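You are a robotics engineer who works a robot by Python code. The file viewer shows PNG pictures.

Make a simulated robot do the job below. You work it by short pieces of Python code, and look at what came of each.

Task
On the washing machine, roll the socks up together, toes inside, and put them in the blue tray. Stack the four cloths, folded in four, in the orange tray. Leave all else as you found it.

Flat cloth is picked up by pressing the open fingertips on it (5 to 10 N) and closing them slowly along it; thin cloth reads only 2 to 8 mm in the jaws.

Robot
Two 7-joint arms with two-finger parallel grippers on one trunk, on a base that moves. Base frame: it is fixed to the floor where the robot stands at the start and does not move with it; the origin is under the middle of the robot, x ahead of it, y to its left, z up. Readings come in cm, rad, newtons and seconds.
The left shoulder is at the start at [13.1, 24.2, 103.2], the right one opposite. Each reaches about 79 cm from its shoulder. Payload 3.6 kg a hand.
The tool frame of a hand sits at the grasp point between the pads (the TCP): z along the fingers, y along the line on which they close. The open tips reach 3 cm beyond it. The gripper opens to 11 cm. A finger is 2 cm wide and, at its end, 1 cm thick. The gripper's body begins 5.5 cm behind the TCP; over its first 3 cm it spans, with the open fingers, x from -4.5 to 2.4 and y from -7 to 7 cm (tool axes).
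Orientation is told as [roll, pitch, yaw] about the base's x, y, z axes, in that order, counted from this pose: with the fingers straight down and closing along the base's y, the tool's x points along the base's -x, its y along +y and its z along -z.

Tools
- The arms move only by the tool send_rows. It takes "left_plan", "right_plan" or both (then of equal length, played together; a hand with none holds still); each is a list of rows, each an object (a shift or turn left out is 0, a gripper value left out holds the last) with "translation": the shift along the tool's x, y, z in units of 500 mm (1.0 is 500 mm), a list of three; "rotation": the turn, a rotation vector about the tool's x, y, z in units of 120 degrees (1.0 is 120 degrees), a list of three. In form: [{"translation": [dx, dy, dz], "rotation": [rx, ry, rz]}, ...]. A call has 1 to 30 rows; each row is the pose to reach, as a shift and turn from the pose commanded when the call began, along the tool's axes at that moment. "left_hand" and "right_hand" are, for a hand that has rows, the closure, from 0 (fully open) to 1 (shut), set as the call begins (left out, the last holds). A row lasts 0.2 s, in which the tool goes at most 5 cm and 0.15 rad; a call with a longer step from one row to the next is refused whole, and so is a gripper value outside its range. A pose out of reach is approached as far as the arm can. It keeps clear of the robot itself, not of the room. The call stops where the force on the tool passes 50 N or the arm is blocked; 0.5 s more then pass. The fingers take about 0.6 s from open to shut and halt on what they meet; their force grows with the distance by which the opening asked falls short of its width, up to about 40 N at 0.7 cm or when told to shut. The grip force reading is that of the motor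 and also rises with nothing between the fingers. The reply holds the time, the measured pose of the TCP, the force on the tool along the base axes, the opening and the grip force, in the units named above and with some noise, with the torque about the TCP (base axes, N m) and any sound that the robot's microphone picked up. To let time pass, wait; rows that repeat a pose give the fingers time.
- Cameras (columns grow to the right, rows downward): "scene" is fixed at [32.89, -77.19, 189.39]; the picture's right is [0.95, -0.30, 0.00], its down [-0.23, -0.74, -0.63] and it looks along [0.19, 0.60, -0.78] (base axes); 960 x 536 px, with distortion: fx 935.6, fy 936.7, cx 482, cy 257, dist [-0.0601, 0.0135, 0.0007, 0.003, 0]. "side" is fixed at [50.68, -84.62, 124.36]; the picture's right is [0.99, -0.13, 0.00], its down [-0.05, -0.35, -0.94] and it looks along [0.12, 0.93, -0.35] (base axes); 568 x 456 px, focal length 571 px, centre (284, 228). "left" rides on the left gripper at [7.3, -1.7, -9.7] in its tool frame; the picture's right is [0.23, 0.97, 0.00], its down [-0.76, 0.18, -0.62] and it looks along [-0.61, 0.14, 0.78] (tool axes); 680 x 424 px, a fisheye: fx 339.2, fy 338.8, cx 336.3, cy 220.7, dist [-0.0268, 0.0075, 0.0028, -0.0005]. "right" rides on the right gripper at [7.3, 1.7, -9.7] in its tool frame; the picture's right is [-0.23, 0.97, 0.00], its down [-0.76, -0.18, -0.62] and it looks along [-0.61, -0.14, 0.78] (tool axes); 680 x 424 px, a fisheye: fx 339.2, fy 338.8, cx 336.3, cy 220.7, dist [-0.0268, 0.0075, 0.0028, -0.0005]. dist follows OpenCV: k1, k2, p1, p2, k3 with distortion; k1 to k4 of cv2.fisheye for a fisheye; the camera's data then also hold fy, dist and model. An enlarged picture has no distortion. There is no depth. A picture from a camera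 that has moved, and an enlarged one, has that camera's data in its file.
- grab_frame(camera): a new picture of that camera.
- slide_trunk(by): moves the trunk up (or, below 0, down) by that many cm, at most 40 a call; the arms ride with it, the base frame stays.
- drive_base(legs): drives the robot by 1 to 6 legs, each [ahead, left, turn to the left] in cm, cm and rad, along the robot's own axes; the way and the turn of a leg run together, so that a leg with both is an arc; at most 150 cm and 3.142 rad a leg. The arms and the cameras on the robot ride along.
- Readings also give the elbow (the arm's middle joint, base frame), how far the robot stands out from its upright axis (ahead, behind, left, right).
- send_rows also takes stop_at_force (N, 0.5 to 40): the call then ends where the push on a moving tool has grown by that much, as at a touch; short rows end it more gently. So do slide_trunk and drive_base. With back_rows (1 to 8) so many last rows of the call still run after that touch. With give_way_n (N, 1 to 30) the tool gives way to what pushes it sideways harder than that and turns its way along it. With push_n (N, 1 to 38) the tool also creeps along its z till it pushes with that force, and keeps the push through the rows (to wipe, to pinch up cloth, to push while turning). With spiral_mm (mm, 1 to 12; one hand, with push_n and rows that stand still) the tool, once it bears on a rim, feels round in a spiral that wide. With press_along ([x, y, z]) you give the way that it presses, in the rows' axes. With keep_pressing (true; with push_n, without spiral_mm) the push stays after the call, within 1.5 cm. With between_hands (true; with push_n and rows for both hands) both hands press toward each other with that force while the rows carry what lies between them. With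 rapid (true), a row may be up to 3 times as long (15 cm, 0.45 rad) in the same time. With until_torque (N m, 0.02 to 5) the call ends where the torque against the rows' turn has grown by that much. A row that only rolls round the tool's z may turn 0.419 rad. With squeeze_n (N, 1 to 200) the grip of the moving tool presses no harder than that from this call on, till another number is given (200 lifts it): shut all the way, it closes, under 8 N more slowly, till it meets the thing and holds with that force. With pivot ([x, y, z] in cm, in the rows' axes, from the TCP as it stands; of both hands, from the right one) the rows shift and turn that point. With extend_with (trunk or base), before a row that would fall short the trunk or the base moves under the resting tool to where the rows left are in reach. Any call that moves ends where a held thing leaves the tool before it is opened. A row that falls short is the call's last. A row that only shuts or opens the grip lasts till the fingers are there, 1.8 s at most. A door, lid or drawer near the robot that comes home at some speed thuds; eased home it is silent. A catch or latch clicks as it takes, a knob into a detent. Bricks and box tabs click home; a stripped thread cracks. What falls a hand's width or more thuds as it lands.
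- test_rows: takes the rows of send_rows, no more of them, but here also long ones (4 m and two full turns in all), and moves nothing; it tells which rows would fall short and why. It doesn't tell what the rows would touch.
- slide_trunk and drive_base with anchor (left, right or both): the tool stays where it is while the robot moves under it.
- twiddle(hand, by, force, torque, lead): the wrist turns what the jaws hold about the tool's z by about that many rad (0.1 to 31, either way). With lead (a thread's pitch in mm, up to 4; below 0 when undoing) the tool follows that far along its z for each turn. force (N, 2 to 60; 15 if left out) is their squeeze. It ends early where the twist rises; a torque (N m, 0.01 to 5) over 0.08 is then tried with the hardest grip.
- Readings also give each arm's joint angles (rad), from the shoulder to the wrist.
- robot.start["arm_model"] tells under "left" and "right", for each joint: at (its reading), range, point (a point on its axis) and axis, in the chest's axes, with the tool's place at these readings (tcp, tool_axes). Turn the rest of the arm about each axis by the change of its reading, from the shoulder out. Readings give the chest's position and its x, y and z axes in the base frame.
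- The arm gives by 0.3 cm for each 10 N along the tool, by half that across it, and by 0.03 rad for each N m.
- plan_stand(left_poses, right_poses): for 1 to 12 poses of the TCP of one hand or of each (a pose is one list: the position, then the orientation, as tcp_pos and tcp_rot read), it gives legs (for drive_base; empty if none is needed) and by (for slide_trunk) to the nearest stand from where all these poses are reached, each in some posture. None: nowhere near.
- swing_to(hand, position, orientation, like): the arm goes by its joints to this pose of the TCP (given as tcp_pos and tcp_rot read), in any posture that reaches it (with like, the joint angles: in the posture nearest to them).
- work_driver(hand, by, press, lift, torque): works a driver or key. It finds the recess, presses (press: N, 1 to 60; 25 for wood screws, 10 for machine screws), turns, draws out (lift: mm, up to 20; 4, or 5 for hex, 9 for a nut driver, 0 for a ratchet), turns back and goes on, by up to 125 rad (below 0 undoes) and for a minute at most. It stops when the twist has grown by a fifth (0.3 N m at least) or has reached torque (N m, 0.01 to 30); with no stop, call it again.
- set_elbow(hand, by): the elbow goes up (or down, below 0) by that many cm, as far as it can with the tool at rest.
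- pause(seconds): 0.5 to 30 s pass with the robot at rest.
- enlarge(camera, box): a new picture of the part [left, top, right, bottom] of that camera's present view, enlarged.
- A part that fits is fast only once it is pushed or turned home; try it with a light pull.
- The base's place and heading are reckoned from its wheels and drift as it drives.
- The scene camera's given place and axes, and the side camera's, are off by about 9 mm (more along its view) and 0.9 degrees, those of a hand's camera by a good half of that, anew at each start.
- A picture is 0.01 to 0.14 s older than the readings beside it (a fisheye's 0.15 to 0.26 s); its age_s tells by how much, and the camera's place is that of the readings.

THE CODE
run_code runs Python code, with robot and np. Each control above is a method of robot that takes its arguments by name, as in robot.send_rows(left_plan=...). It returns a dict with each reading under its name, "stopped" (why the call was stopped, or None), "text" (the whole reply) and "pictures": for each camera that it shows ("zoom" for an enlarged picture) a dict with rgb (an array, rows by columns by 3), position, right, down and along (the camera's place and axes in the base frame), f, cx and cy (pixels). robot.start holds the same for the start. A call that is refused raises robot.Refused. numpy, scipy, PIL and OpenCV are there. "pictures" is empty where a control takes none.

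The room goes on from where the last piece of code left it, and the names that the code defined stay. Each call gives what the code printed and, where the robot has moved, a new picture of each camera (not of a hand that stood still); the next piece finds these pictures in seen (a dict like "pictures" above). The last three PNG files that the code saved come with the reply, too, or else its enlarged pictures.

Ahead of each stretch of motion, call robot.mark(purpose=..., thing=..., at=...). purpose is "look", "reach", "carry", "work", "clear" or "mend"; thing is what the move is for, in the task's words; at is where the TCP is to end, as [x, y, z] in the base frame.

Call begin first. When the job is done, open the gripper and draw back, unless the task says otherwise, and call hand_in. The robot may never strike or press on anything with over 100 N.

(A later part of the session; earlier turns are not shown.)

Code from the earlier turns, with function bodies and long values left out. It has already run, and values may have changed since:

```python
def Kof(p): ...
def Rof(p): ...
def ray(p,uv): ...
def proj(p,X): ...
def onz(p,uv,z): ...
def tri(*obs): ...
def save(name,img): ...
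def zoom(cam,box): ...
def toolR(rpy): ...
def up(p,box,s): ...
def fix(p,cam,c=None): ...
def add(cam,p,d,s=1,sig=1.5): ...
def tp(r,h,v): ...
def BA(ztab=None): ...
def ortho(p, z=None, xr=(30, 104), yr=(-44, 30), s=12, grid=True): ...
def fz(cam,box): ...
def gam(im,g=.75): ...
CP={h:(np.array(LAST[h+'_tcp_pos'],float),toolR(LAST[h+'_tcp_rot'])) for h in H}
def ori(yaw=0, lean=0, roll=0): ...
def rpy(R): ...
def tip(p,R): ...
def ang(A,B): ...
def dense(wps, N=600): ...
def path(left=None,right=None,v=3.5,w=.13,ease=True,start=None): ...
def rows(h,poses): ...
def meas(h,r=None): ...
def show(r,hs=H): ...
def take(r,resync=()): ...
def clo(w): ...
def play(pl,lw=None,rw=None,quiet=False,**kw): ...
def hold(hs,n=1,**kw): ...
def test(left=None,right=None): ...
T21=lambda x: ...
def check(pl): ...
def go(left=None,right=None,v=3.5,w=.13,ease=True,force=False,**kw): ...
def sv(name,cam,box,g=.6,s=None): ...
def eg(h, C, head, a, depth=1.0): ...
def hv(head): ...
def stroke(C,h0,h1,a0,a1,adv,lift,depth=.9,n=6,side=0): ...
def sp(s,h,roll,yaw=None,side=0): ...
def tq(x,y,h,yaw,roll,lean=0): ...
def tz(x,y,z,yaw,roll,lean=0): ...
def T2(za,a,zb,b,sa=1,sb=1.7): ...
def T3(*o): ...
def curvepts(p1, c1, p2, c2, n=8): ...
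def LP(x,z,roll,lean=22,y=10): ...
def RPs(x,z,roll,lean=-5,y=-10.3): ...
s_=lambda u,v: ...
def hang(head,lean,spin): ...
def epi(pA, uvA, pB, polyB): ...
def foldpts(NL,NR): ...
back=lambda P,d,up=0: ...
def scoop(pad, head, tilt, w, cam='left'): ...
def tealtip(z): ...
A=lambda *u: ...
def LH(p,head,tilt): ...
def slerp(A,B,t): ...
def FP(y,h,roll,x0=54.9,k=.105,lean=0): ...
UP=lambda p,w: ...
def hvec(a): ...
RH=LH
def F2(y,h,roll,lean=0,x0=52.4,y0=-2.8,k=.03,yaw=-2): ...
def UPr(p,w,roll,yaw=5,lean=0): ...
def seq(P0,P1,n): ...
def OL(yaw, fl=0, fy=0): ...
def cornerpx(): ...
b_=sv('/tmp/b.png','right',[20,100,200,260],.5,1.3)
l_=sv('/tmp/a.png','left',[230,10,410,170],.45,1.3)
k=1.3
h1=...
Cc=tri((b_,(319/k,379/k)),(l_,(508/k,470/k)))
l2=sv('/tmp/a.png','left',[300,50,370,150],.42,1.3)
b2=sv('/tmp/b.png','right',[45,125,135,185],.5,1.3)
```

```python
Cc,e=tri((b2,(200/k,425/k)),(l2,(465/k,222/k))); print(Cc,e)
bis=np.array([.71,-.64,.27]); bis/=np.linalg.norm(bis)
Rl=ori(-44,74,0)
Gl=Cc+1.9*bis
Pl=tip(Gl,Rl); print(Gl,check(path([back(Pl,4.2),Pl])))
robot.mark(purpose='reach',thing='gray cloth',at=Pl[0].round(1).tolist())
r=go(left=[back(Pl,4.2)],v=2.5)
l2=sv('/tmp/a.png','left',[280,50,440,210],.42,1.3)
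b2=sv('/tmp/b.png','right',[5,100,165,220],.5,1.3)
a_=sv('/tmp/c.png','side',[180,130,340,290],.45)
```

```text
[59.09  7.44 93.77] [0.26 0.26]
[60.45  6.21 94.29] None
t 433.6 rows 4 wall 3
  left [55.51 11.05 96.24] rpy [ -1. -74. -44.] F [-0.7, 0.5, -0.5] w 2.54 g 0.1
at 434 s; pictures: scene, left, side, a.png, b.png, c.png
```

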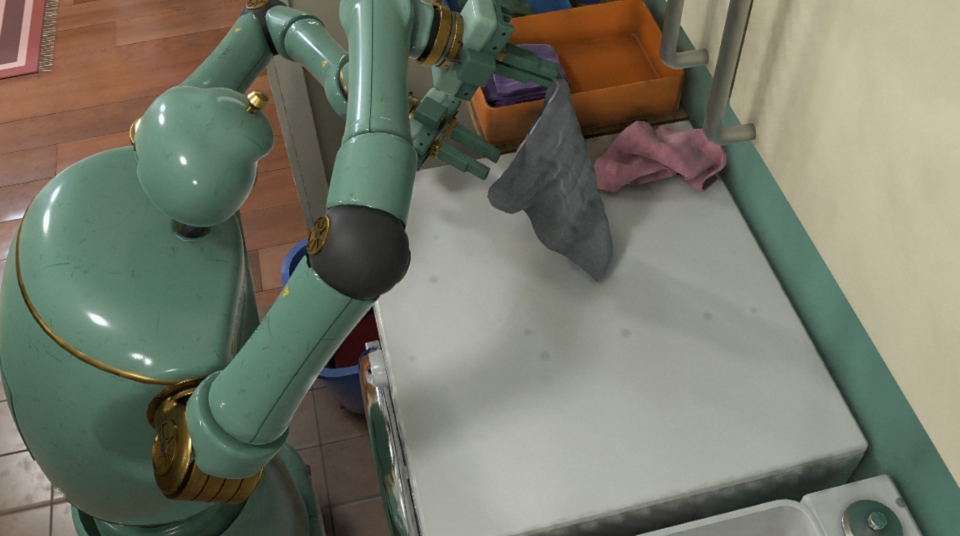

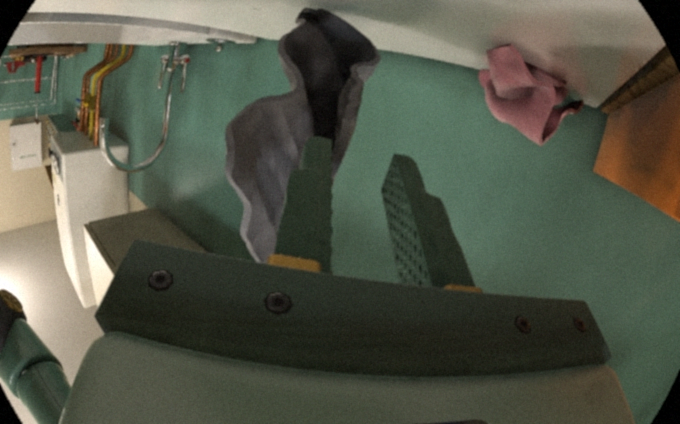

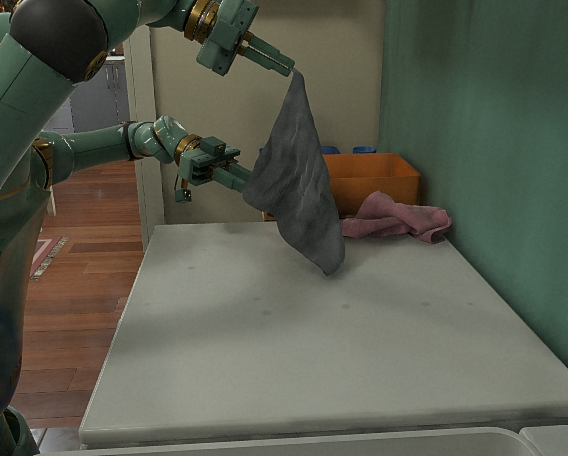

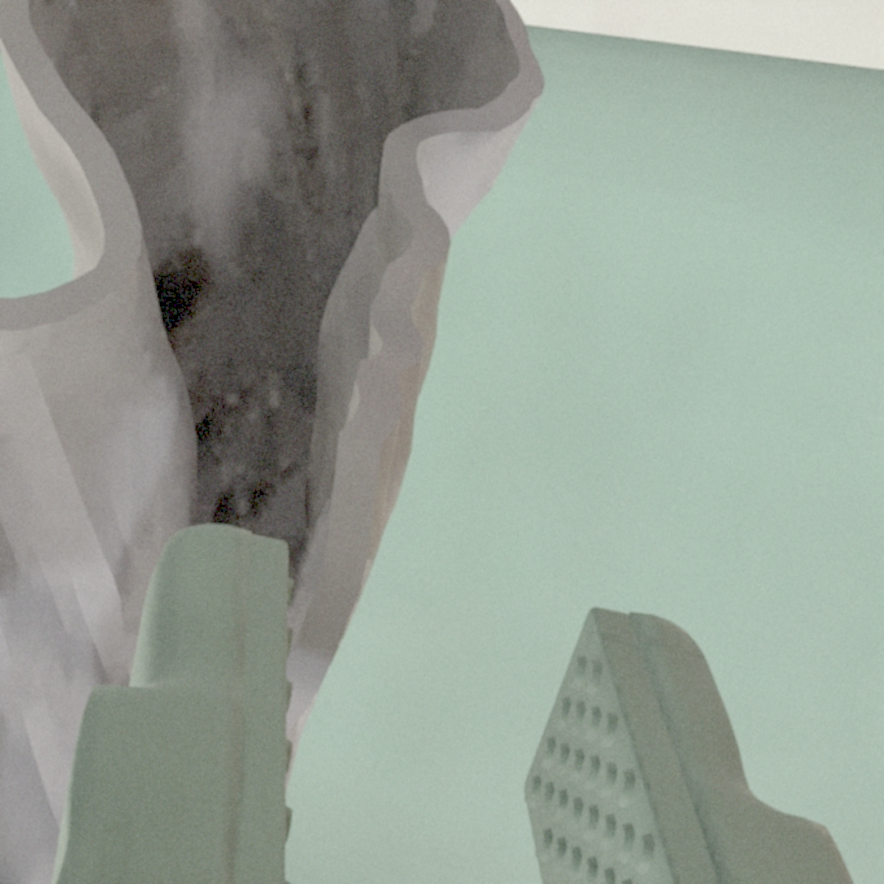

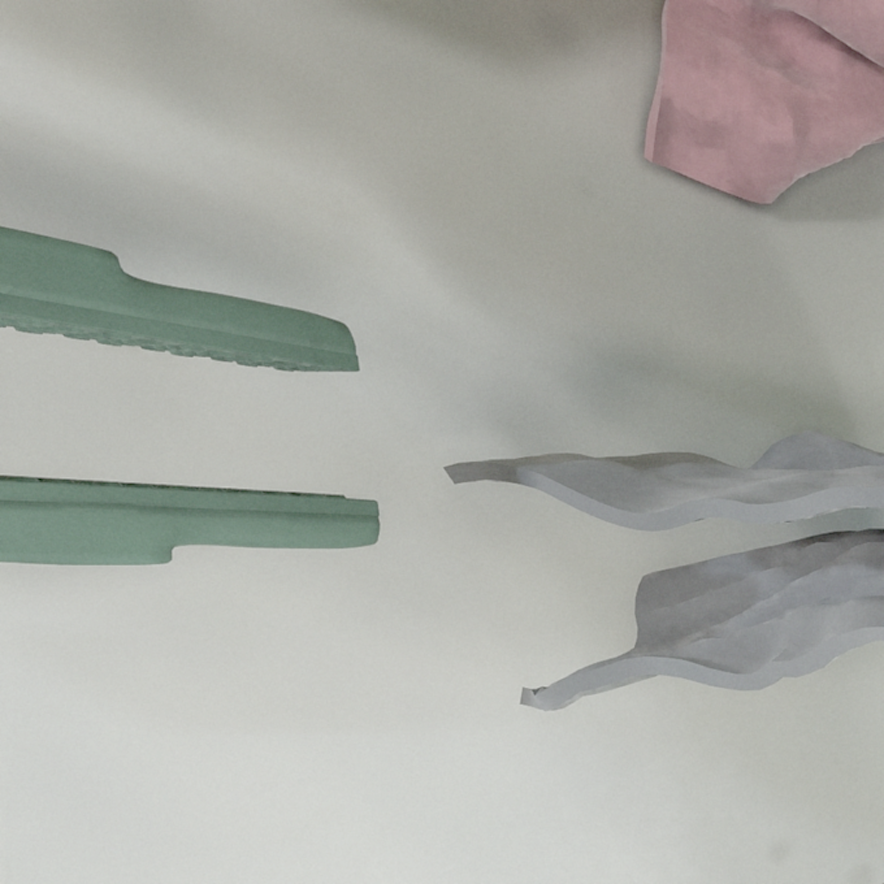

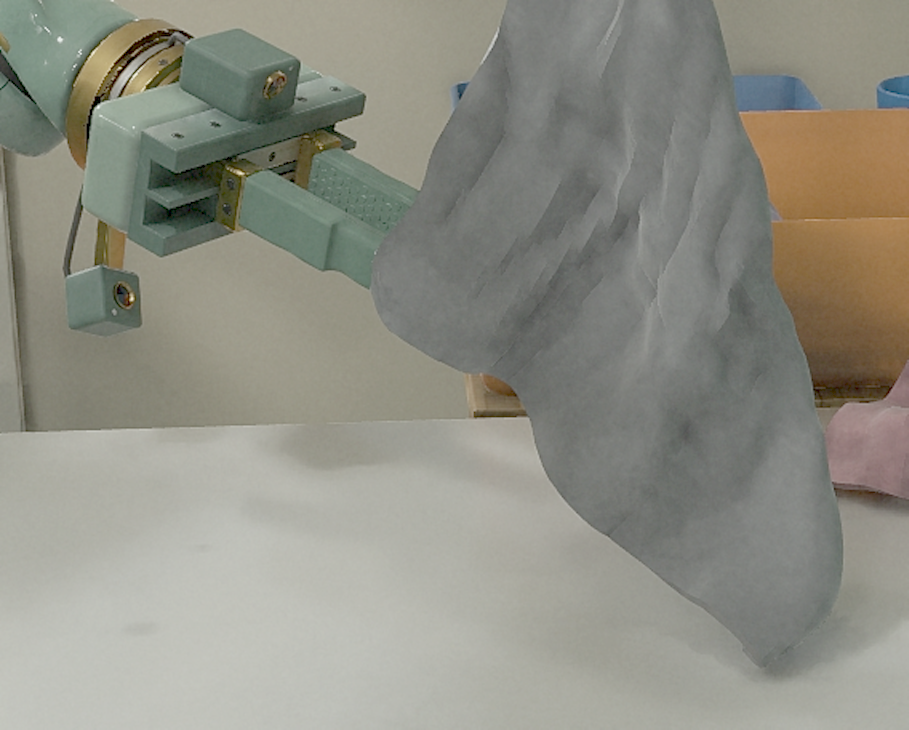

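```python
P0,R0=meas('left'); T0=P0+3*R0[:,2]
c3=tri((b2,(448/k,475/k)),(l2,(392/k,365/k))); print(c3,R0.T@(c3[0]-T0))
c4=tri((l_,(524/k,418/k)),(l2,(392/k,365/k))); print(c4,R0.T@(c4[0]-T0))
print(proj(b2,np.array([T0+1.27*R0[:,1],T0-1.27*R0[:,1]]))*k)
print(proj(l2,np.array([T0+1.27*R0[:,1]+R0[:,0],T0-1.27*R0[:,1]+R0[:,0],T0+1.27*R0[:,1]-R0[:,0]]))*k)
```

```text
(array([59.24,  7.15, 93.08]), array([0.16, 0.16])) [ 1.57 -0.19  3.05]
(array([60.61,  5.69, 93.22]), array([0.16, 0.16])) [ 0.89 -0.29  4.93]
[[309.89 398.26]
 [324.19 517.43]]
[[568.49 600.32]
 [277.54 536.9 ]
 [499.33 790.53]]
at 434 s; pictures: none, as the robot has not moved
```

```python
pr=proj(b2,np.array([T0+1.27*R0[:,1]-R0[:,0],T0-1.27*R0[:,1]-R0[:,0]]))*k; print(pr)
off=pr.mean(0)-np.array([368,435.5]); print(off)
c3=tri((b2,(np.array([448,475])+off)/k),(l2,(392/k,365/k))); print(c3,R0.T@(c3[0]-T0))
l3=sv('/tmp/a.png','left',[320,70,380,170],.42,1.3)
```

```text
[[340.7  398.85]
 [354.54 519.65]]
[-20.38  23.75]
(array([58.68,  7.2 , 93.06]), array([0.14, 0.14])) [ 1.71 -0.54  2.64]
at 434 s; pictures: a.png
```

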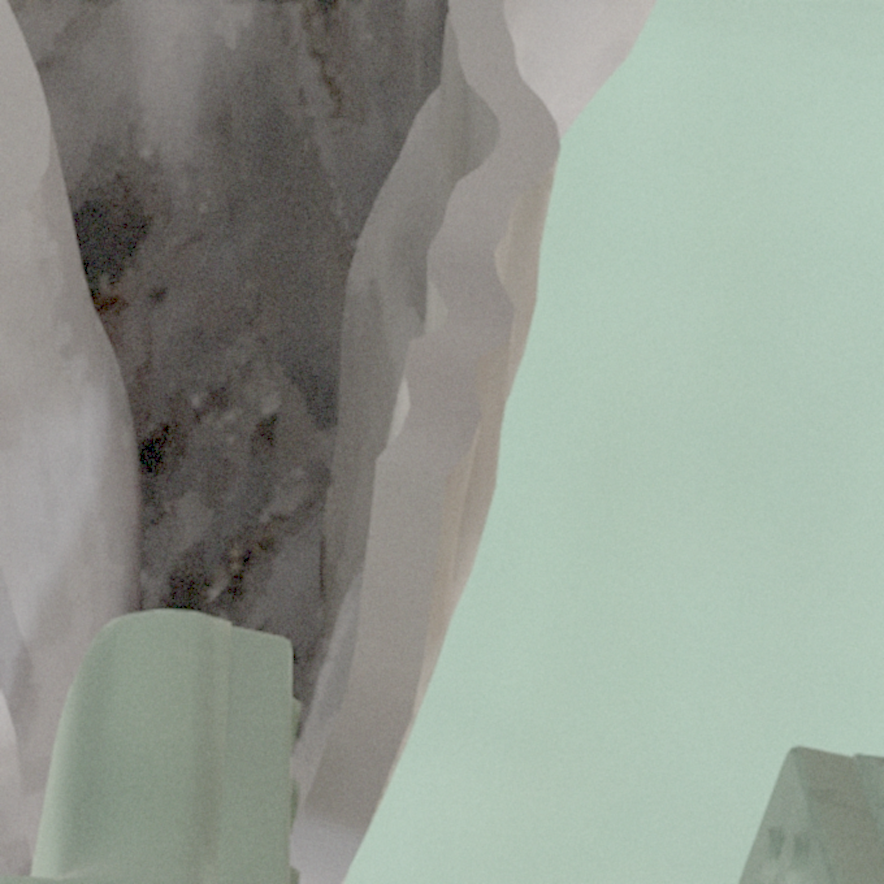

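```python
Pl2=(Pl[0]+Rl@np.array([.45,-.6,.3]),Rl)
r=go(left=[(Pl2[0]-2.6*Rl[:,2],Rl),Pl2],v=1.6)
r=hold(['left'],3,lw=0,squeeze_n=24)
l2=sv('/tmp/a.png','left',[280,50,440,210],.42,1.3)
b2=sv('/tmp/b.png','right',[5,100,165,220],.5,1.3)
```

```text
t 434.7 rows 4 wall 3
  left [58.17  7.62 94.58] rpy [ -1. -74. -44.] F [0.0, -0.1, -0.4] w 2.54 g 0.0
t 436.3 rows 3 wall 3
  left [58.12  7.62 94.61] rpy [ -1. -74. -43.] F [-0.1, 0.1, -0.3] w 0.31 g 24.8
at 436 s; pictures: scene, left, side, a.png, b.png
```

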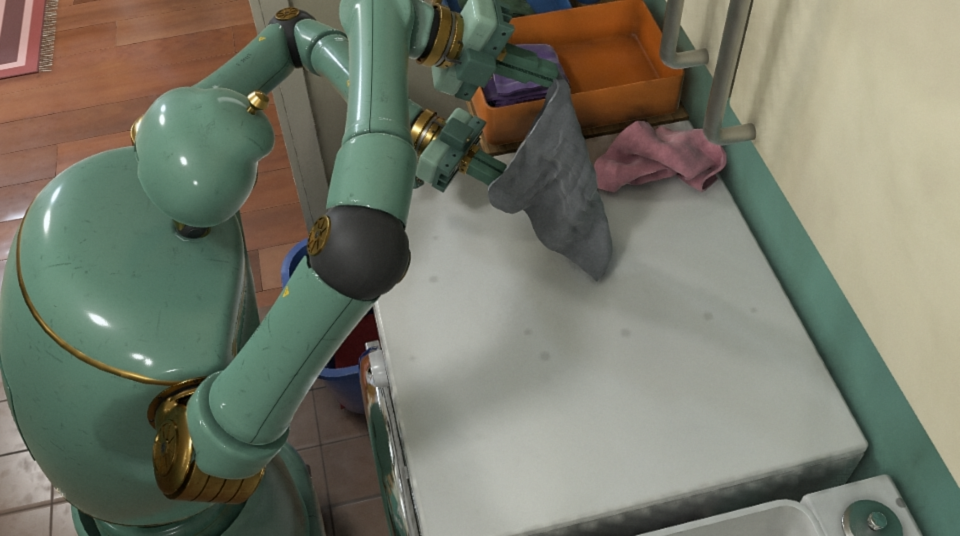

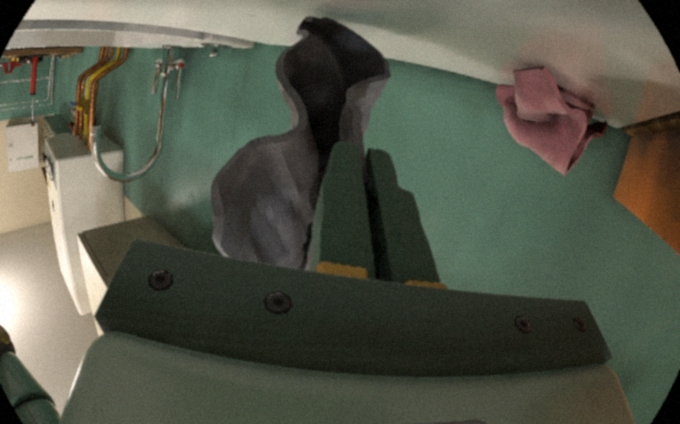

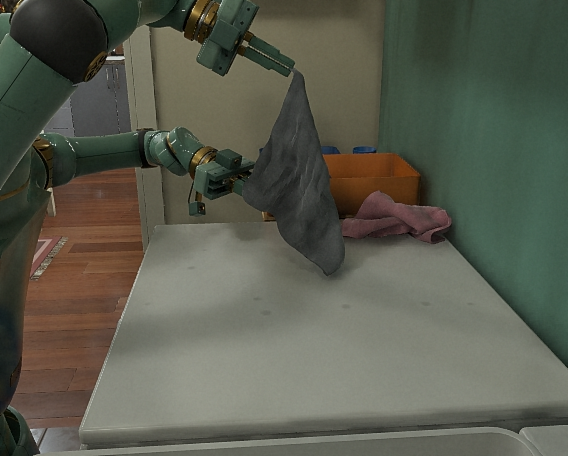

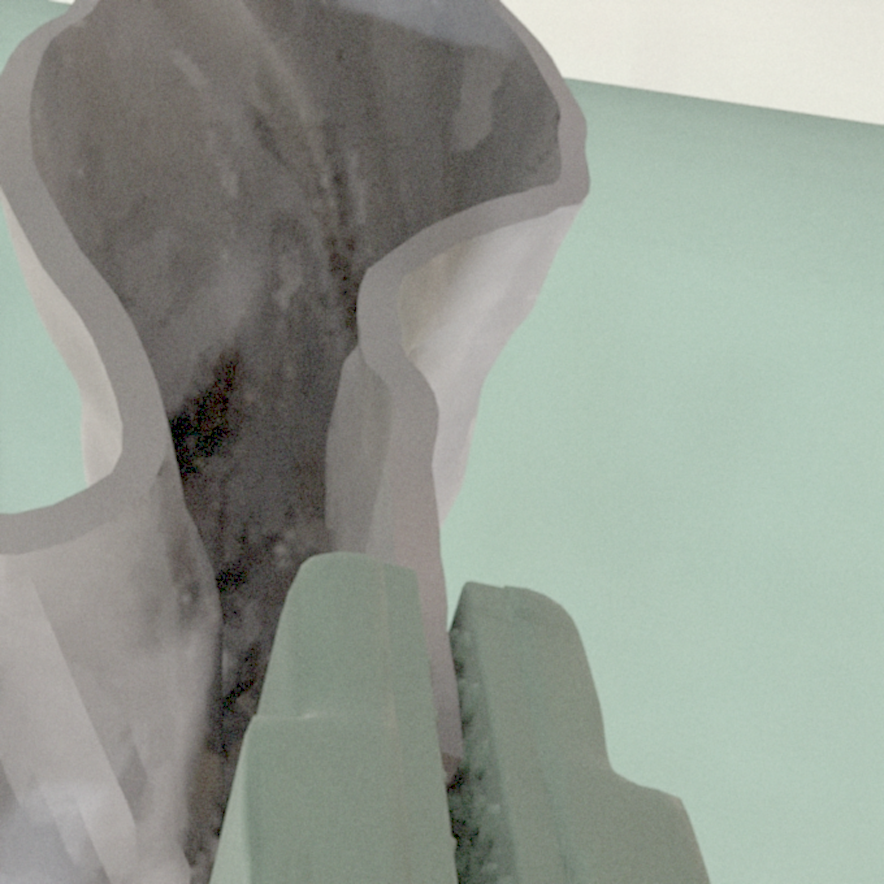

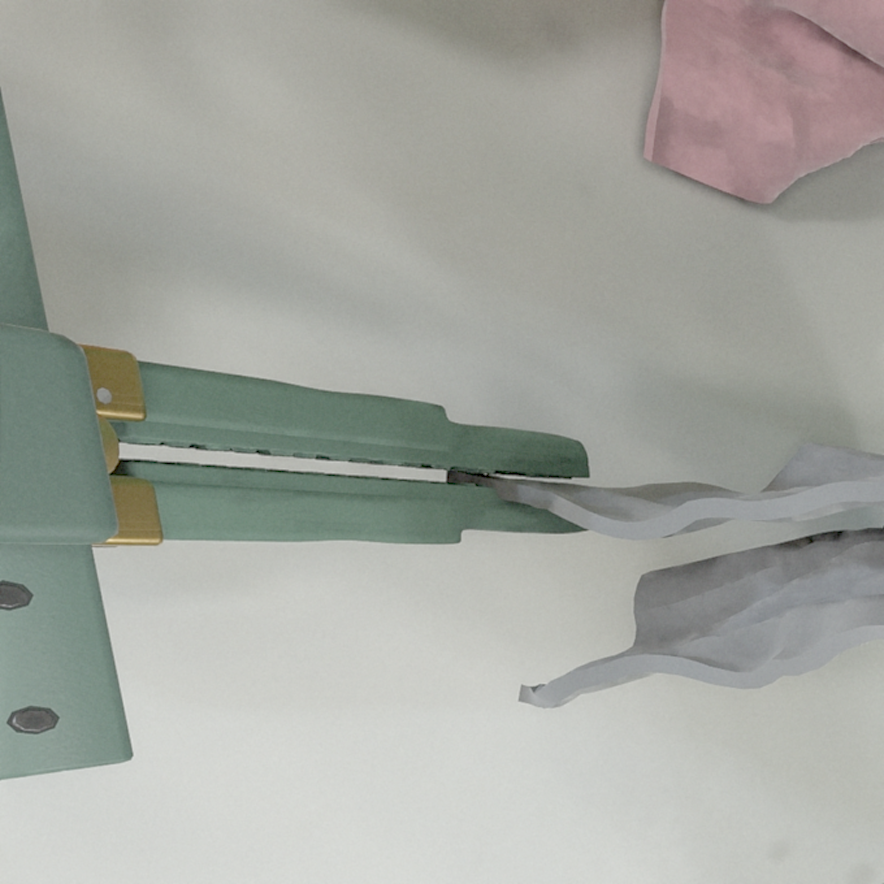

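```python
Lq=LH([48.5,18.7,112.5],-55,28); Rq=RH([48.5,-2.8,112.5],55,36)
Ra=CP['left'][1]
L=[tip([56,11.3,98.5],slerp(Ra,Lq[1],.3)),tip([51.8,16.6,105.5],slerp(Ra,Lq[1],.68)),Lq]
R=[RH([59,.5,116.3],8,57),RH([53.2,-1.6,115.3],33,47),Rq]
pl=path(L,R,v=2.6,w=.13); t=check(pl); print(len(pl['left']),t)
T_=lambda P:P[0]+3*P[1][:,2]
print([round(float(np.linalg.norm(T_(a)-T_(b))),1) for a,b in zip(pl['left'],pl['right'])])
W_=lambda P:P[0]-19*P[1][:,2]
print([round(float(np.linalg.norm(W_(a)-W_(b))),1) for a,b in zip(pl['left'],pl['right'])])
Cm=lambda P,h:P[0]+P[1]@np.array([7.3,-1.7 if h=='left' else 1.7,-9.7])
print([round(float(np.linalg.norm(Cm(a,'left')-Cm(b,'right'))),1) for a,b in zip(pl['left'],pl['right'])])
```

```text
16 left hand would fall short: row 15, 16 (row 15: joint 5 at its end (1 is at the shoulder); short by 0.9 cm and 0.07 rad; another posture of the arm reaches the last pose; with extend_with the robot looks for a place from which the rows are in reach)
[22.7, 22.1, 21.7, 21.3, 21.0, 20.8, 20.7, 20.7, 20.7, 20.7, 20.7, 20.7, 20.8, 21.0, 21.3, 21.5]
[31.0, 32.0, 33.2, 34.5, 35.8, 37.2, 38.6, 39.8, 40.8, 41.6, 41.9, 41.9, 41.8, 41.4, 40.9, 40.6]
[33.6, 32.9, 32.5, 32.3, 32.2, 32.4, 32.8, 33.3, 33.8, 34.2, 34.5, 34.6, 34.6, 34.6, 34.5, 34.5]
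at 436 s; pictures: scene, side
```

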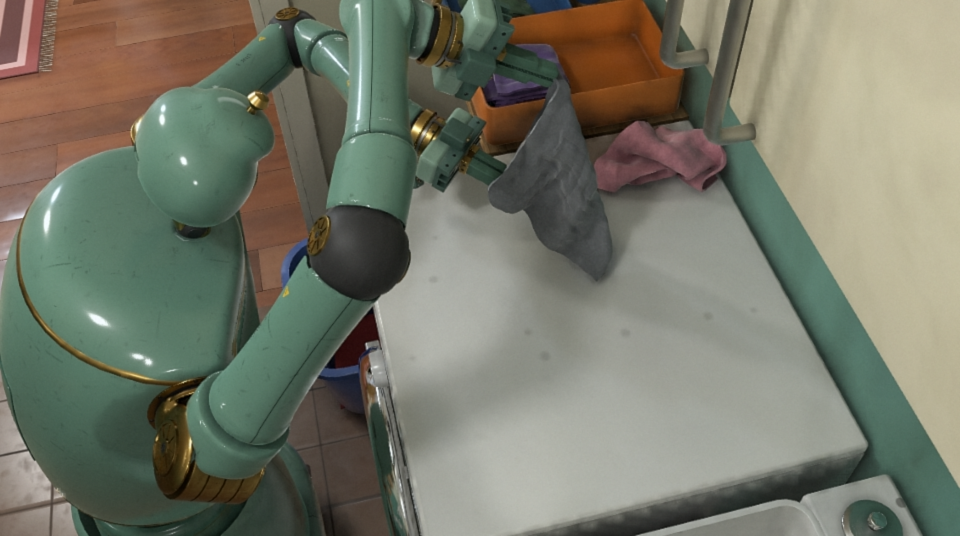

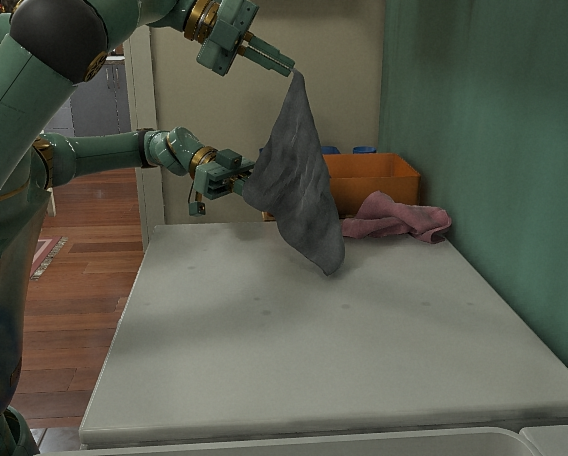

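```python
Lq=LH([49,19.7,112],-55,38); Rq=RH([49,-1.8,112],55,38)
L=[tip([56.2,11.6,98.5],slerp(Ra,Lq[1],.3)),tip([52.2,17.3,105.3],slerp(Ra,Lq[1],.68)),Lq]
R=[RH([59.2,.8,116.3],8,57),RH([53.6,-.9,115],33,47),Rq]
pl=path(L,R,v=2.4,w=.12); t=check(pl); print(len(pl['left']),t)
print([round(float(np.linalg.norm(T_(a)-T_(b))),1) for a,b in zip(pl['left'],pl['right'])])
if not t:
    robot.mark(purpose='work',thing='gray cloth',at=Lq[0].round(1).tolist())
    r=play(pl)
    a_=sv('/tmp/a.png','side',[130,60,330,290],.45)
    c_=sv('/tmp/c.png','scene',[330,40,630,330],.5)
```

```text
16 None
[22.7, 22.1, 21.7, 21.3, 21.0, 20.8, 20.7, 20.6, 20.6, 20.7, 20.7, 20.7, 20.8, 21.0, 21.3, 21.5]
t 439.9 rows 16 wall 14
  left [ 47.99  21.28 114.34] rpy [  38.   -0. -145.] F [0.1, -1.1, -0.7] w 0.28 g 24.9
  right [ 47.89  -3.32 114.35] rpy [ 38.   0. -35.] F [0.2, 1.3, 1.2] w 0.25 g 24.9
at 441 s; pictures: scene, right, left, side, a.png, c.png
```

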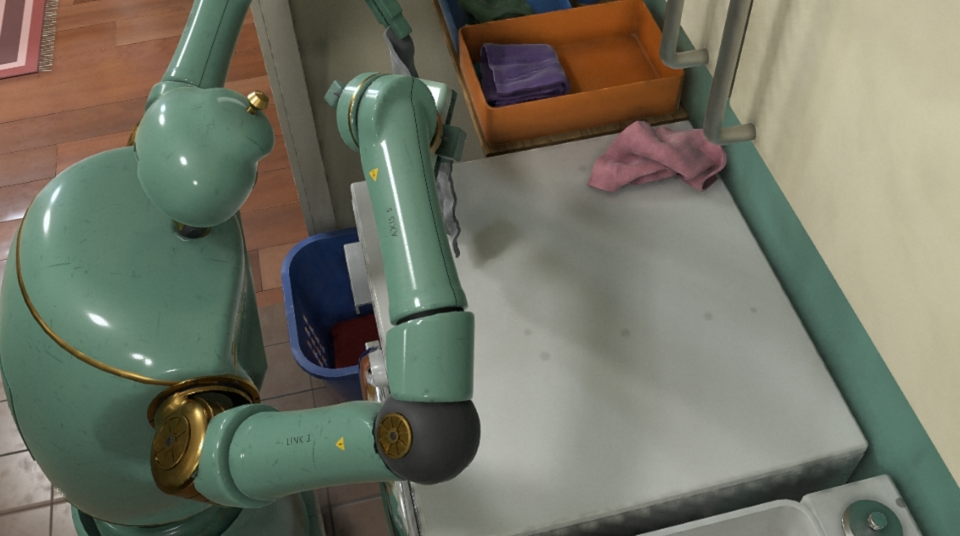

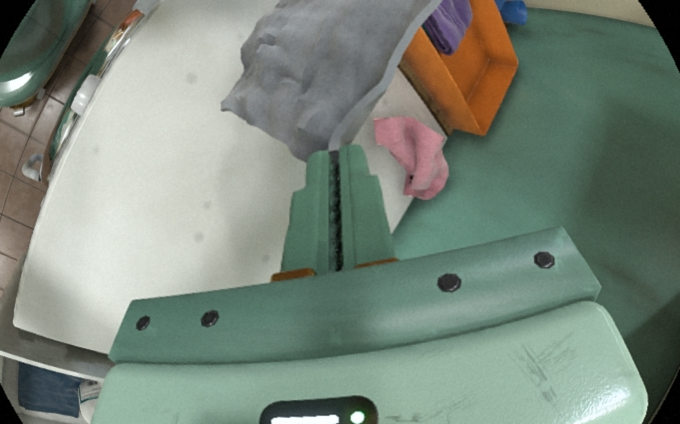

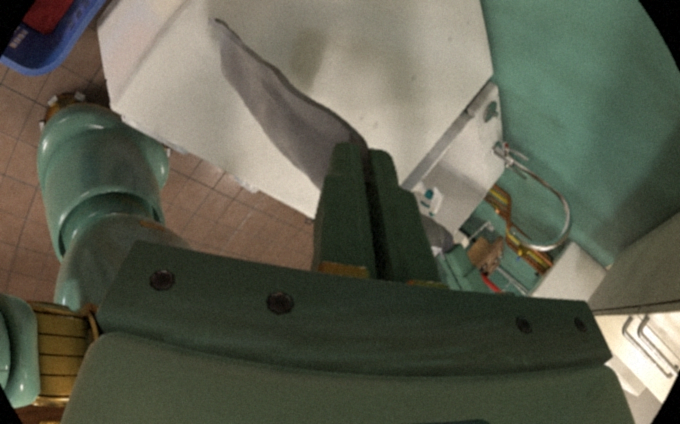

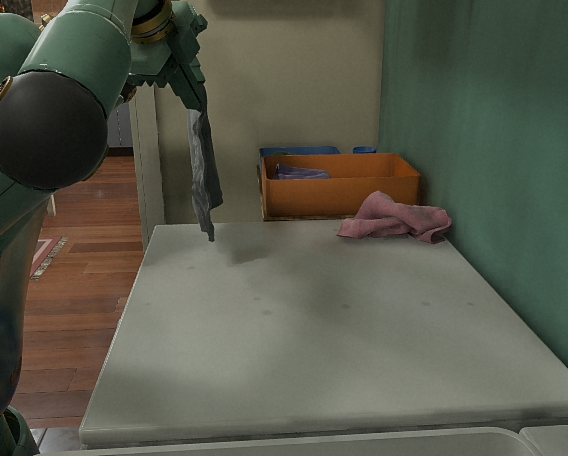

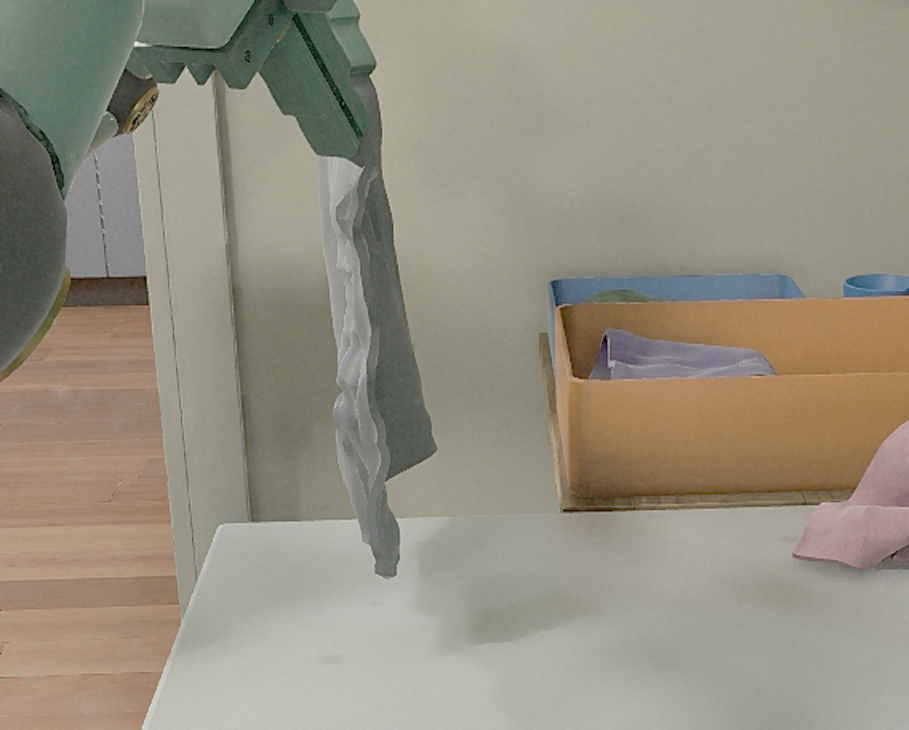

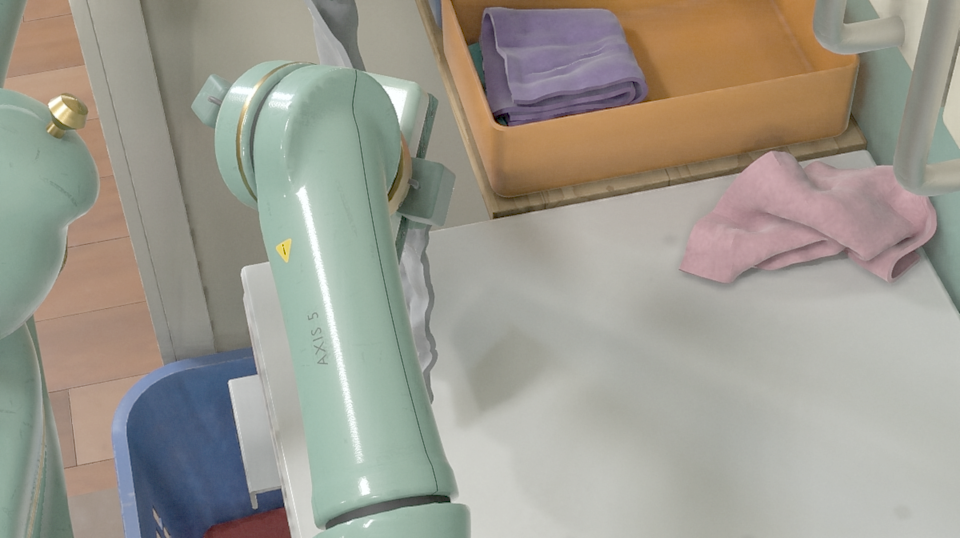

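```python
wp=[(51.8,107.3,38),(56.3,101.3,36),(61,96.3,34),(64.5,93.2,33)]
L=[LH([x,19.7,z],-55,t) for x,z,t in wp]; R=[RH([x,-1.75,z],55,t) for x,z,t in wp]
robot.mark(purpose='work',thing='gray cloth',at=L[-1][0].round(1).tolist())
r=go(left=L,right=R,v=2.6)
p=fix(robot.grab_frame(camera='scene')['pictures']['scene'],'scene')
save('/tmp/b.png',gam(ortho(p,xr=(38,72),yr=(-14,28),s=22),.55))
a_=sv('/tmp/c.png','side',[180,170,340,300],.45)
```

```text
t 444.0 rows 11 wall 9
  left [63.7  20.99 95.62] rpy [  33.   -0. -145.] F [-0.2, -0.9, -0.3] w 0.28 g 24.6
  right [63.55 -3.17 95.59] rpy [ 33.   0. -35.] F [0.0, 0.8, 0.9] w 0.25 g 24.7
at 444 s; pictures: scene, right, left, side, b.png, c.png
```

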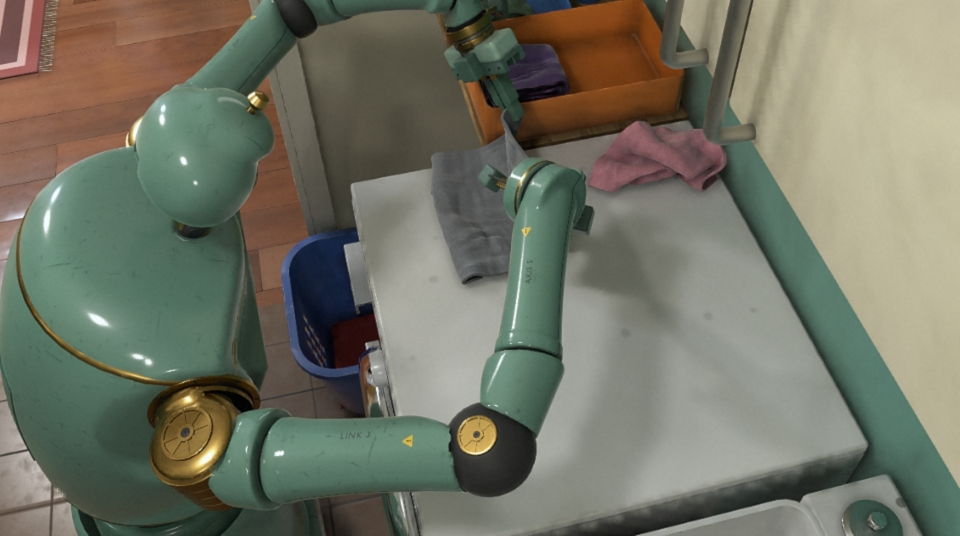

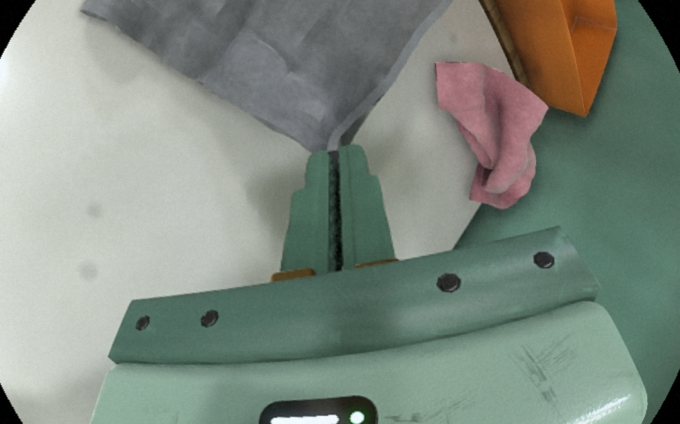

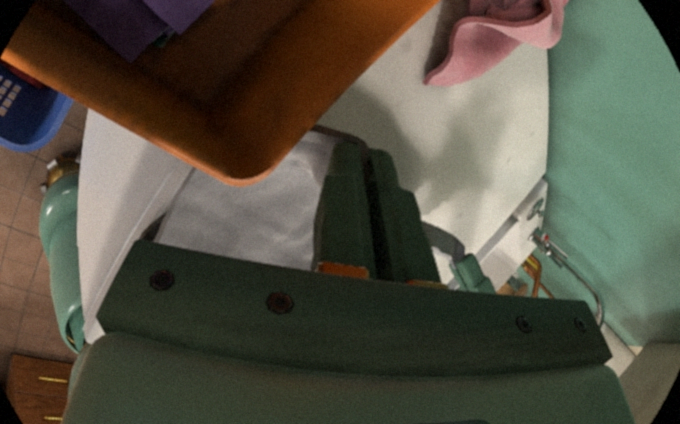

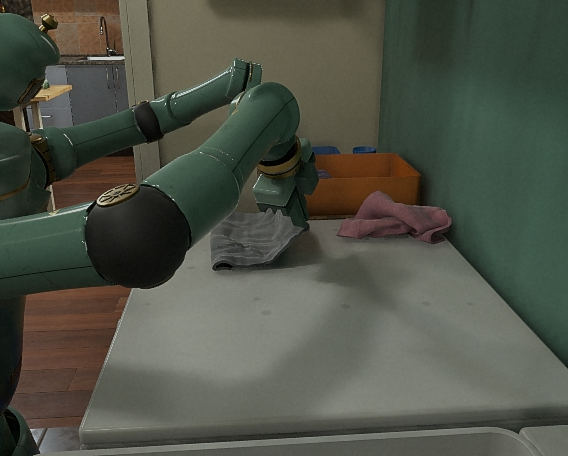

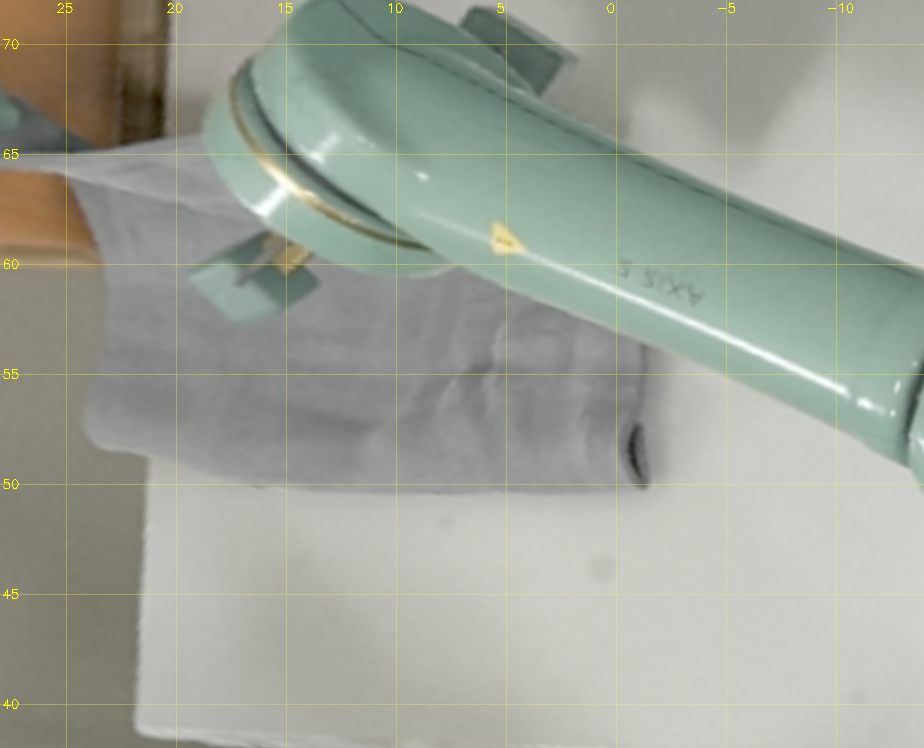

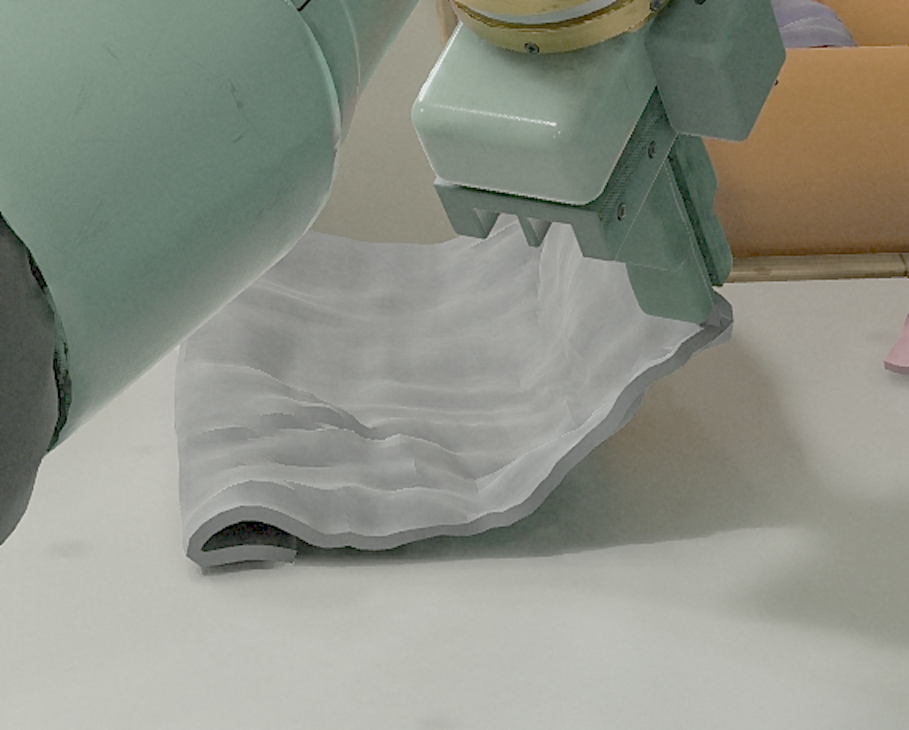

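```python
wp=[(58.5,99.5,35,0),(52,106,38,-.5),(47,108.8,40,-.9)]
L=[LH([x,19.7+dy,z],-55,t) for x,z,t,dy in wp]; R=[RH([x,-1.75+dy,z],55,t) for x,z,t,dy in wp]
robot.mark(purpose='mend',thing='gray cloth',at=L[-1][0].round(1).tolist())
r=go(left=L,right=R,v=2.4)
a_=sv('/tmp/c.png','side',[150,150,290,280],.45)
b_=sv('/tmp/b.png','right',[170,0,400,170],.5)
```

```text
t 446.7 rows 11 wall 8
  left [ 45.98  20.41 111.05] rpy [  40.    0. -145.] F [-0.3, -0.7, -0.4] w 0.28 g 24.7
  right [ 45.84  -4.22 110.99] rpy [ 40.  -0. -35.] F [0.7, 1.0, 0.8] w 0.25 g 24.6
at 448 s; pictures: scene, right, left, side, c.png, b.png
```

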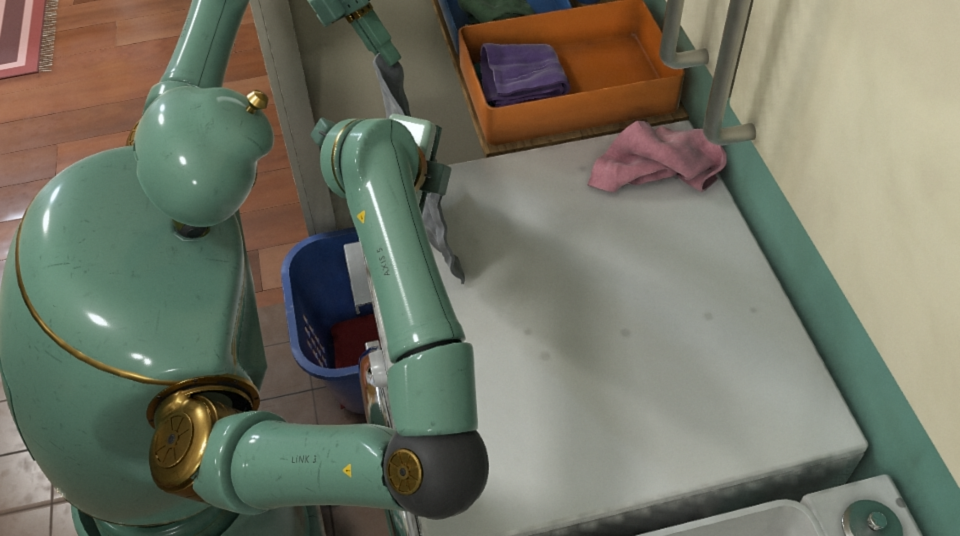

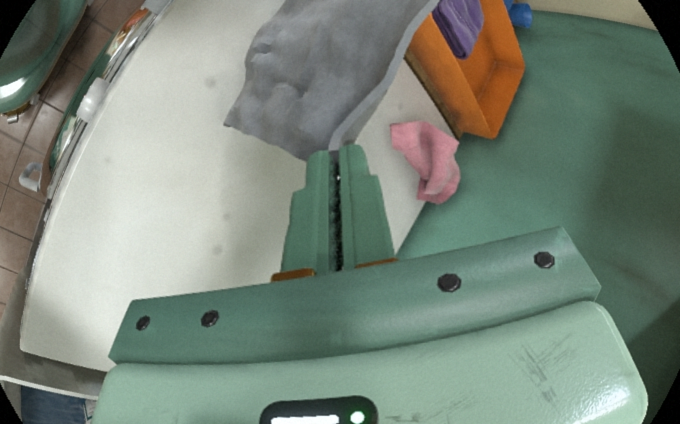

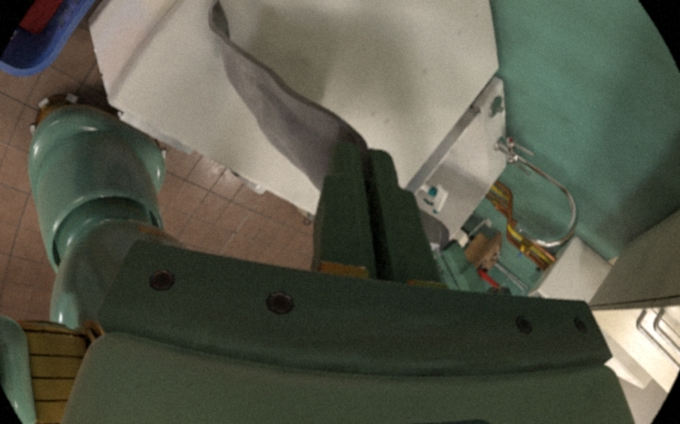

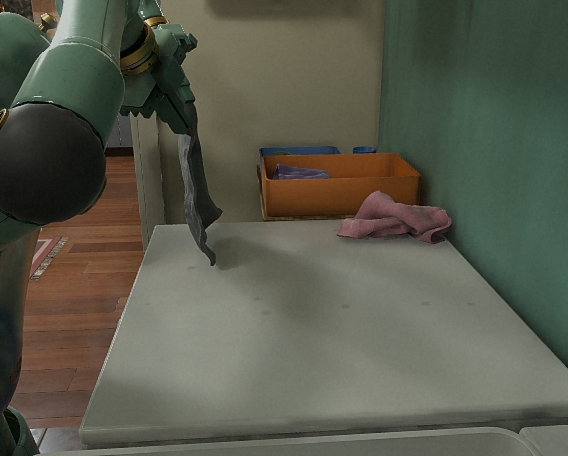

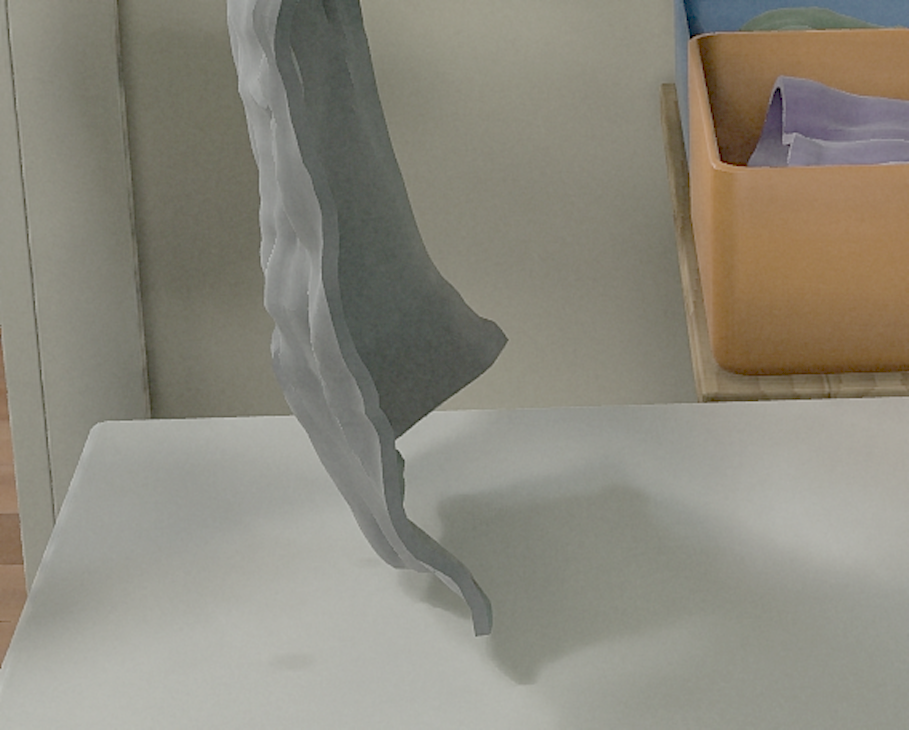

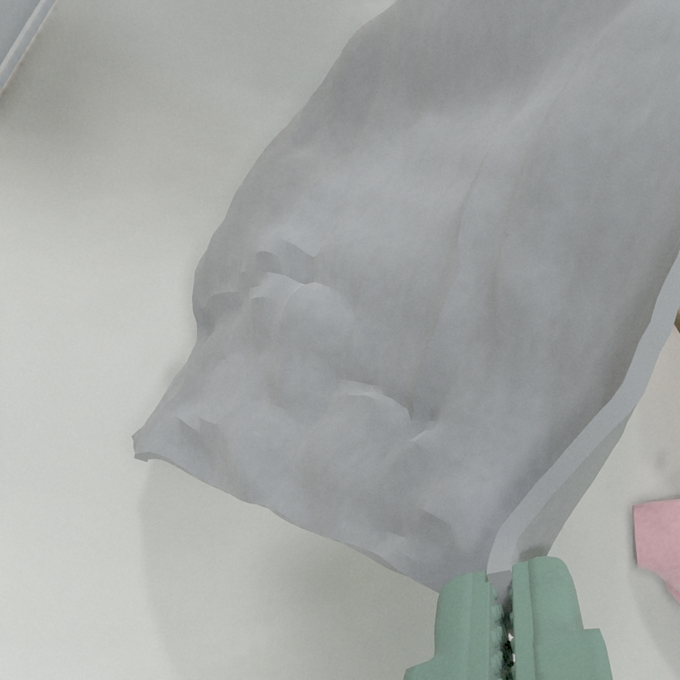

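```python
wp=[(49,109.7,36,-62),(52.5,109.0,32,-68),(55.5,107.0,30,-70),(57.5,104.3,30,-70)]
L=[LH([x,18.8,z],hd,t+4) for x,z,t,hd in wp]; R=[RH([x,-2.65,z],55,t) for x,z,t,hd in wp]
print(check(path(L,R,v=2.0)))
r=go(left=L,right=R,v=2.0)
a_=sv('/tmp/c.png','side',[160,150,300,280],.45)
p=fix(robot.grab_frame(camera='scene')['pictures']['scene'],'scene')
save('/tmp/b.png',gam(ortho(p,xr=(38,72),yr=(-14,28),s=22),.55))
```

```text
None
t 453.0 rows 8 wall 6
  left [ 57.06  20.34 106.69] rpy [  34.   -0. -160.] F [0.1, -3.0, -0.6] w 0.31 g 24.4
  right [ 56.63  -3.81 106.83] rpy [ 30.  -0. -35.] F [0.0, 2.8, 1.0] w 0.28 g 25.0
at 454 s; pictures: scene, right, left, side, c.png, b.png
```

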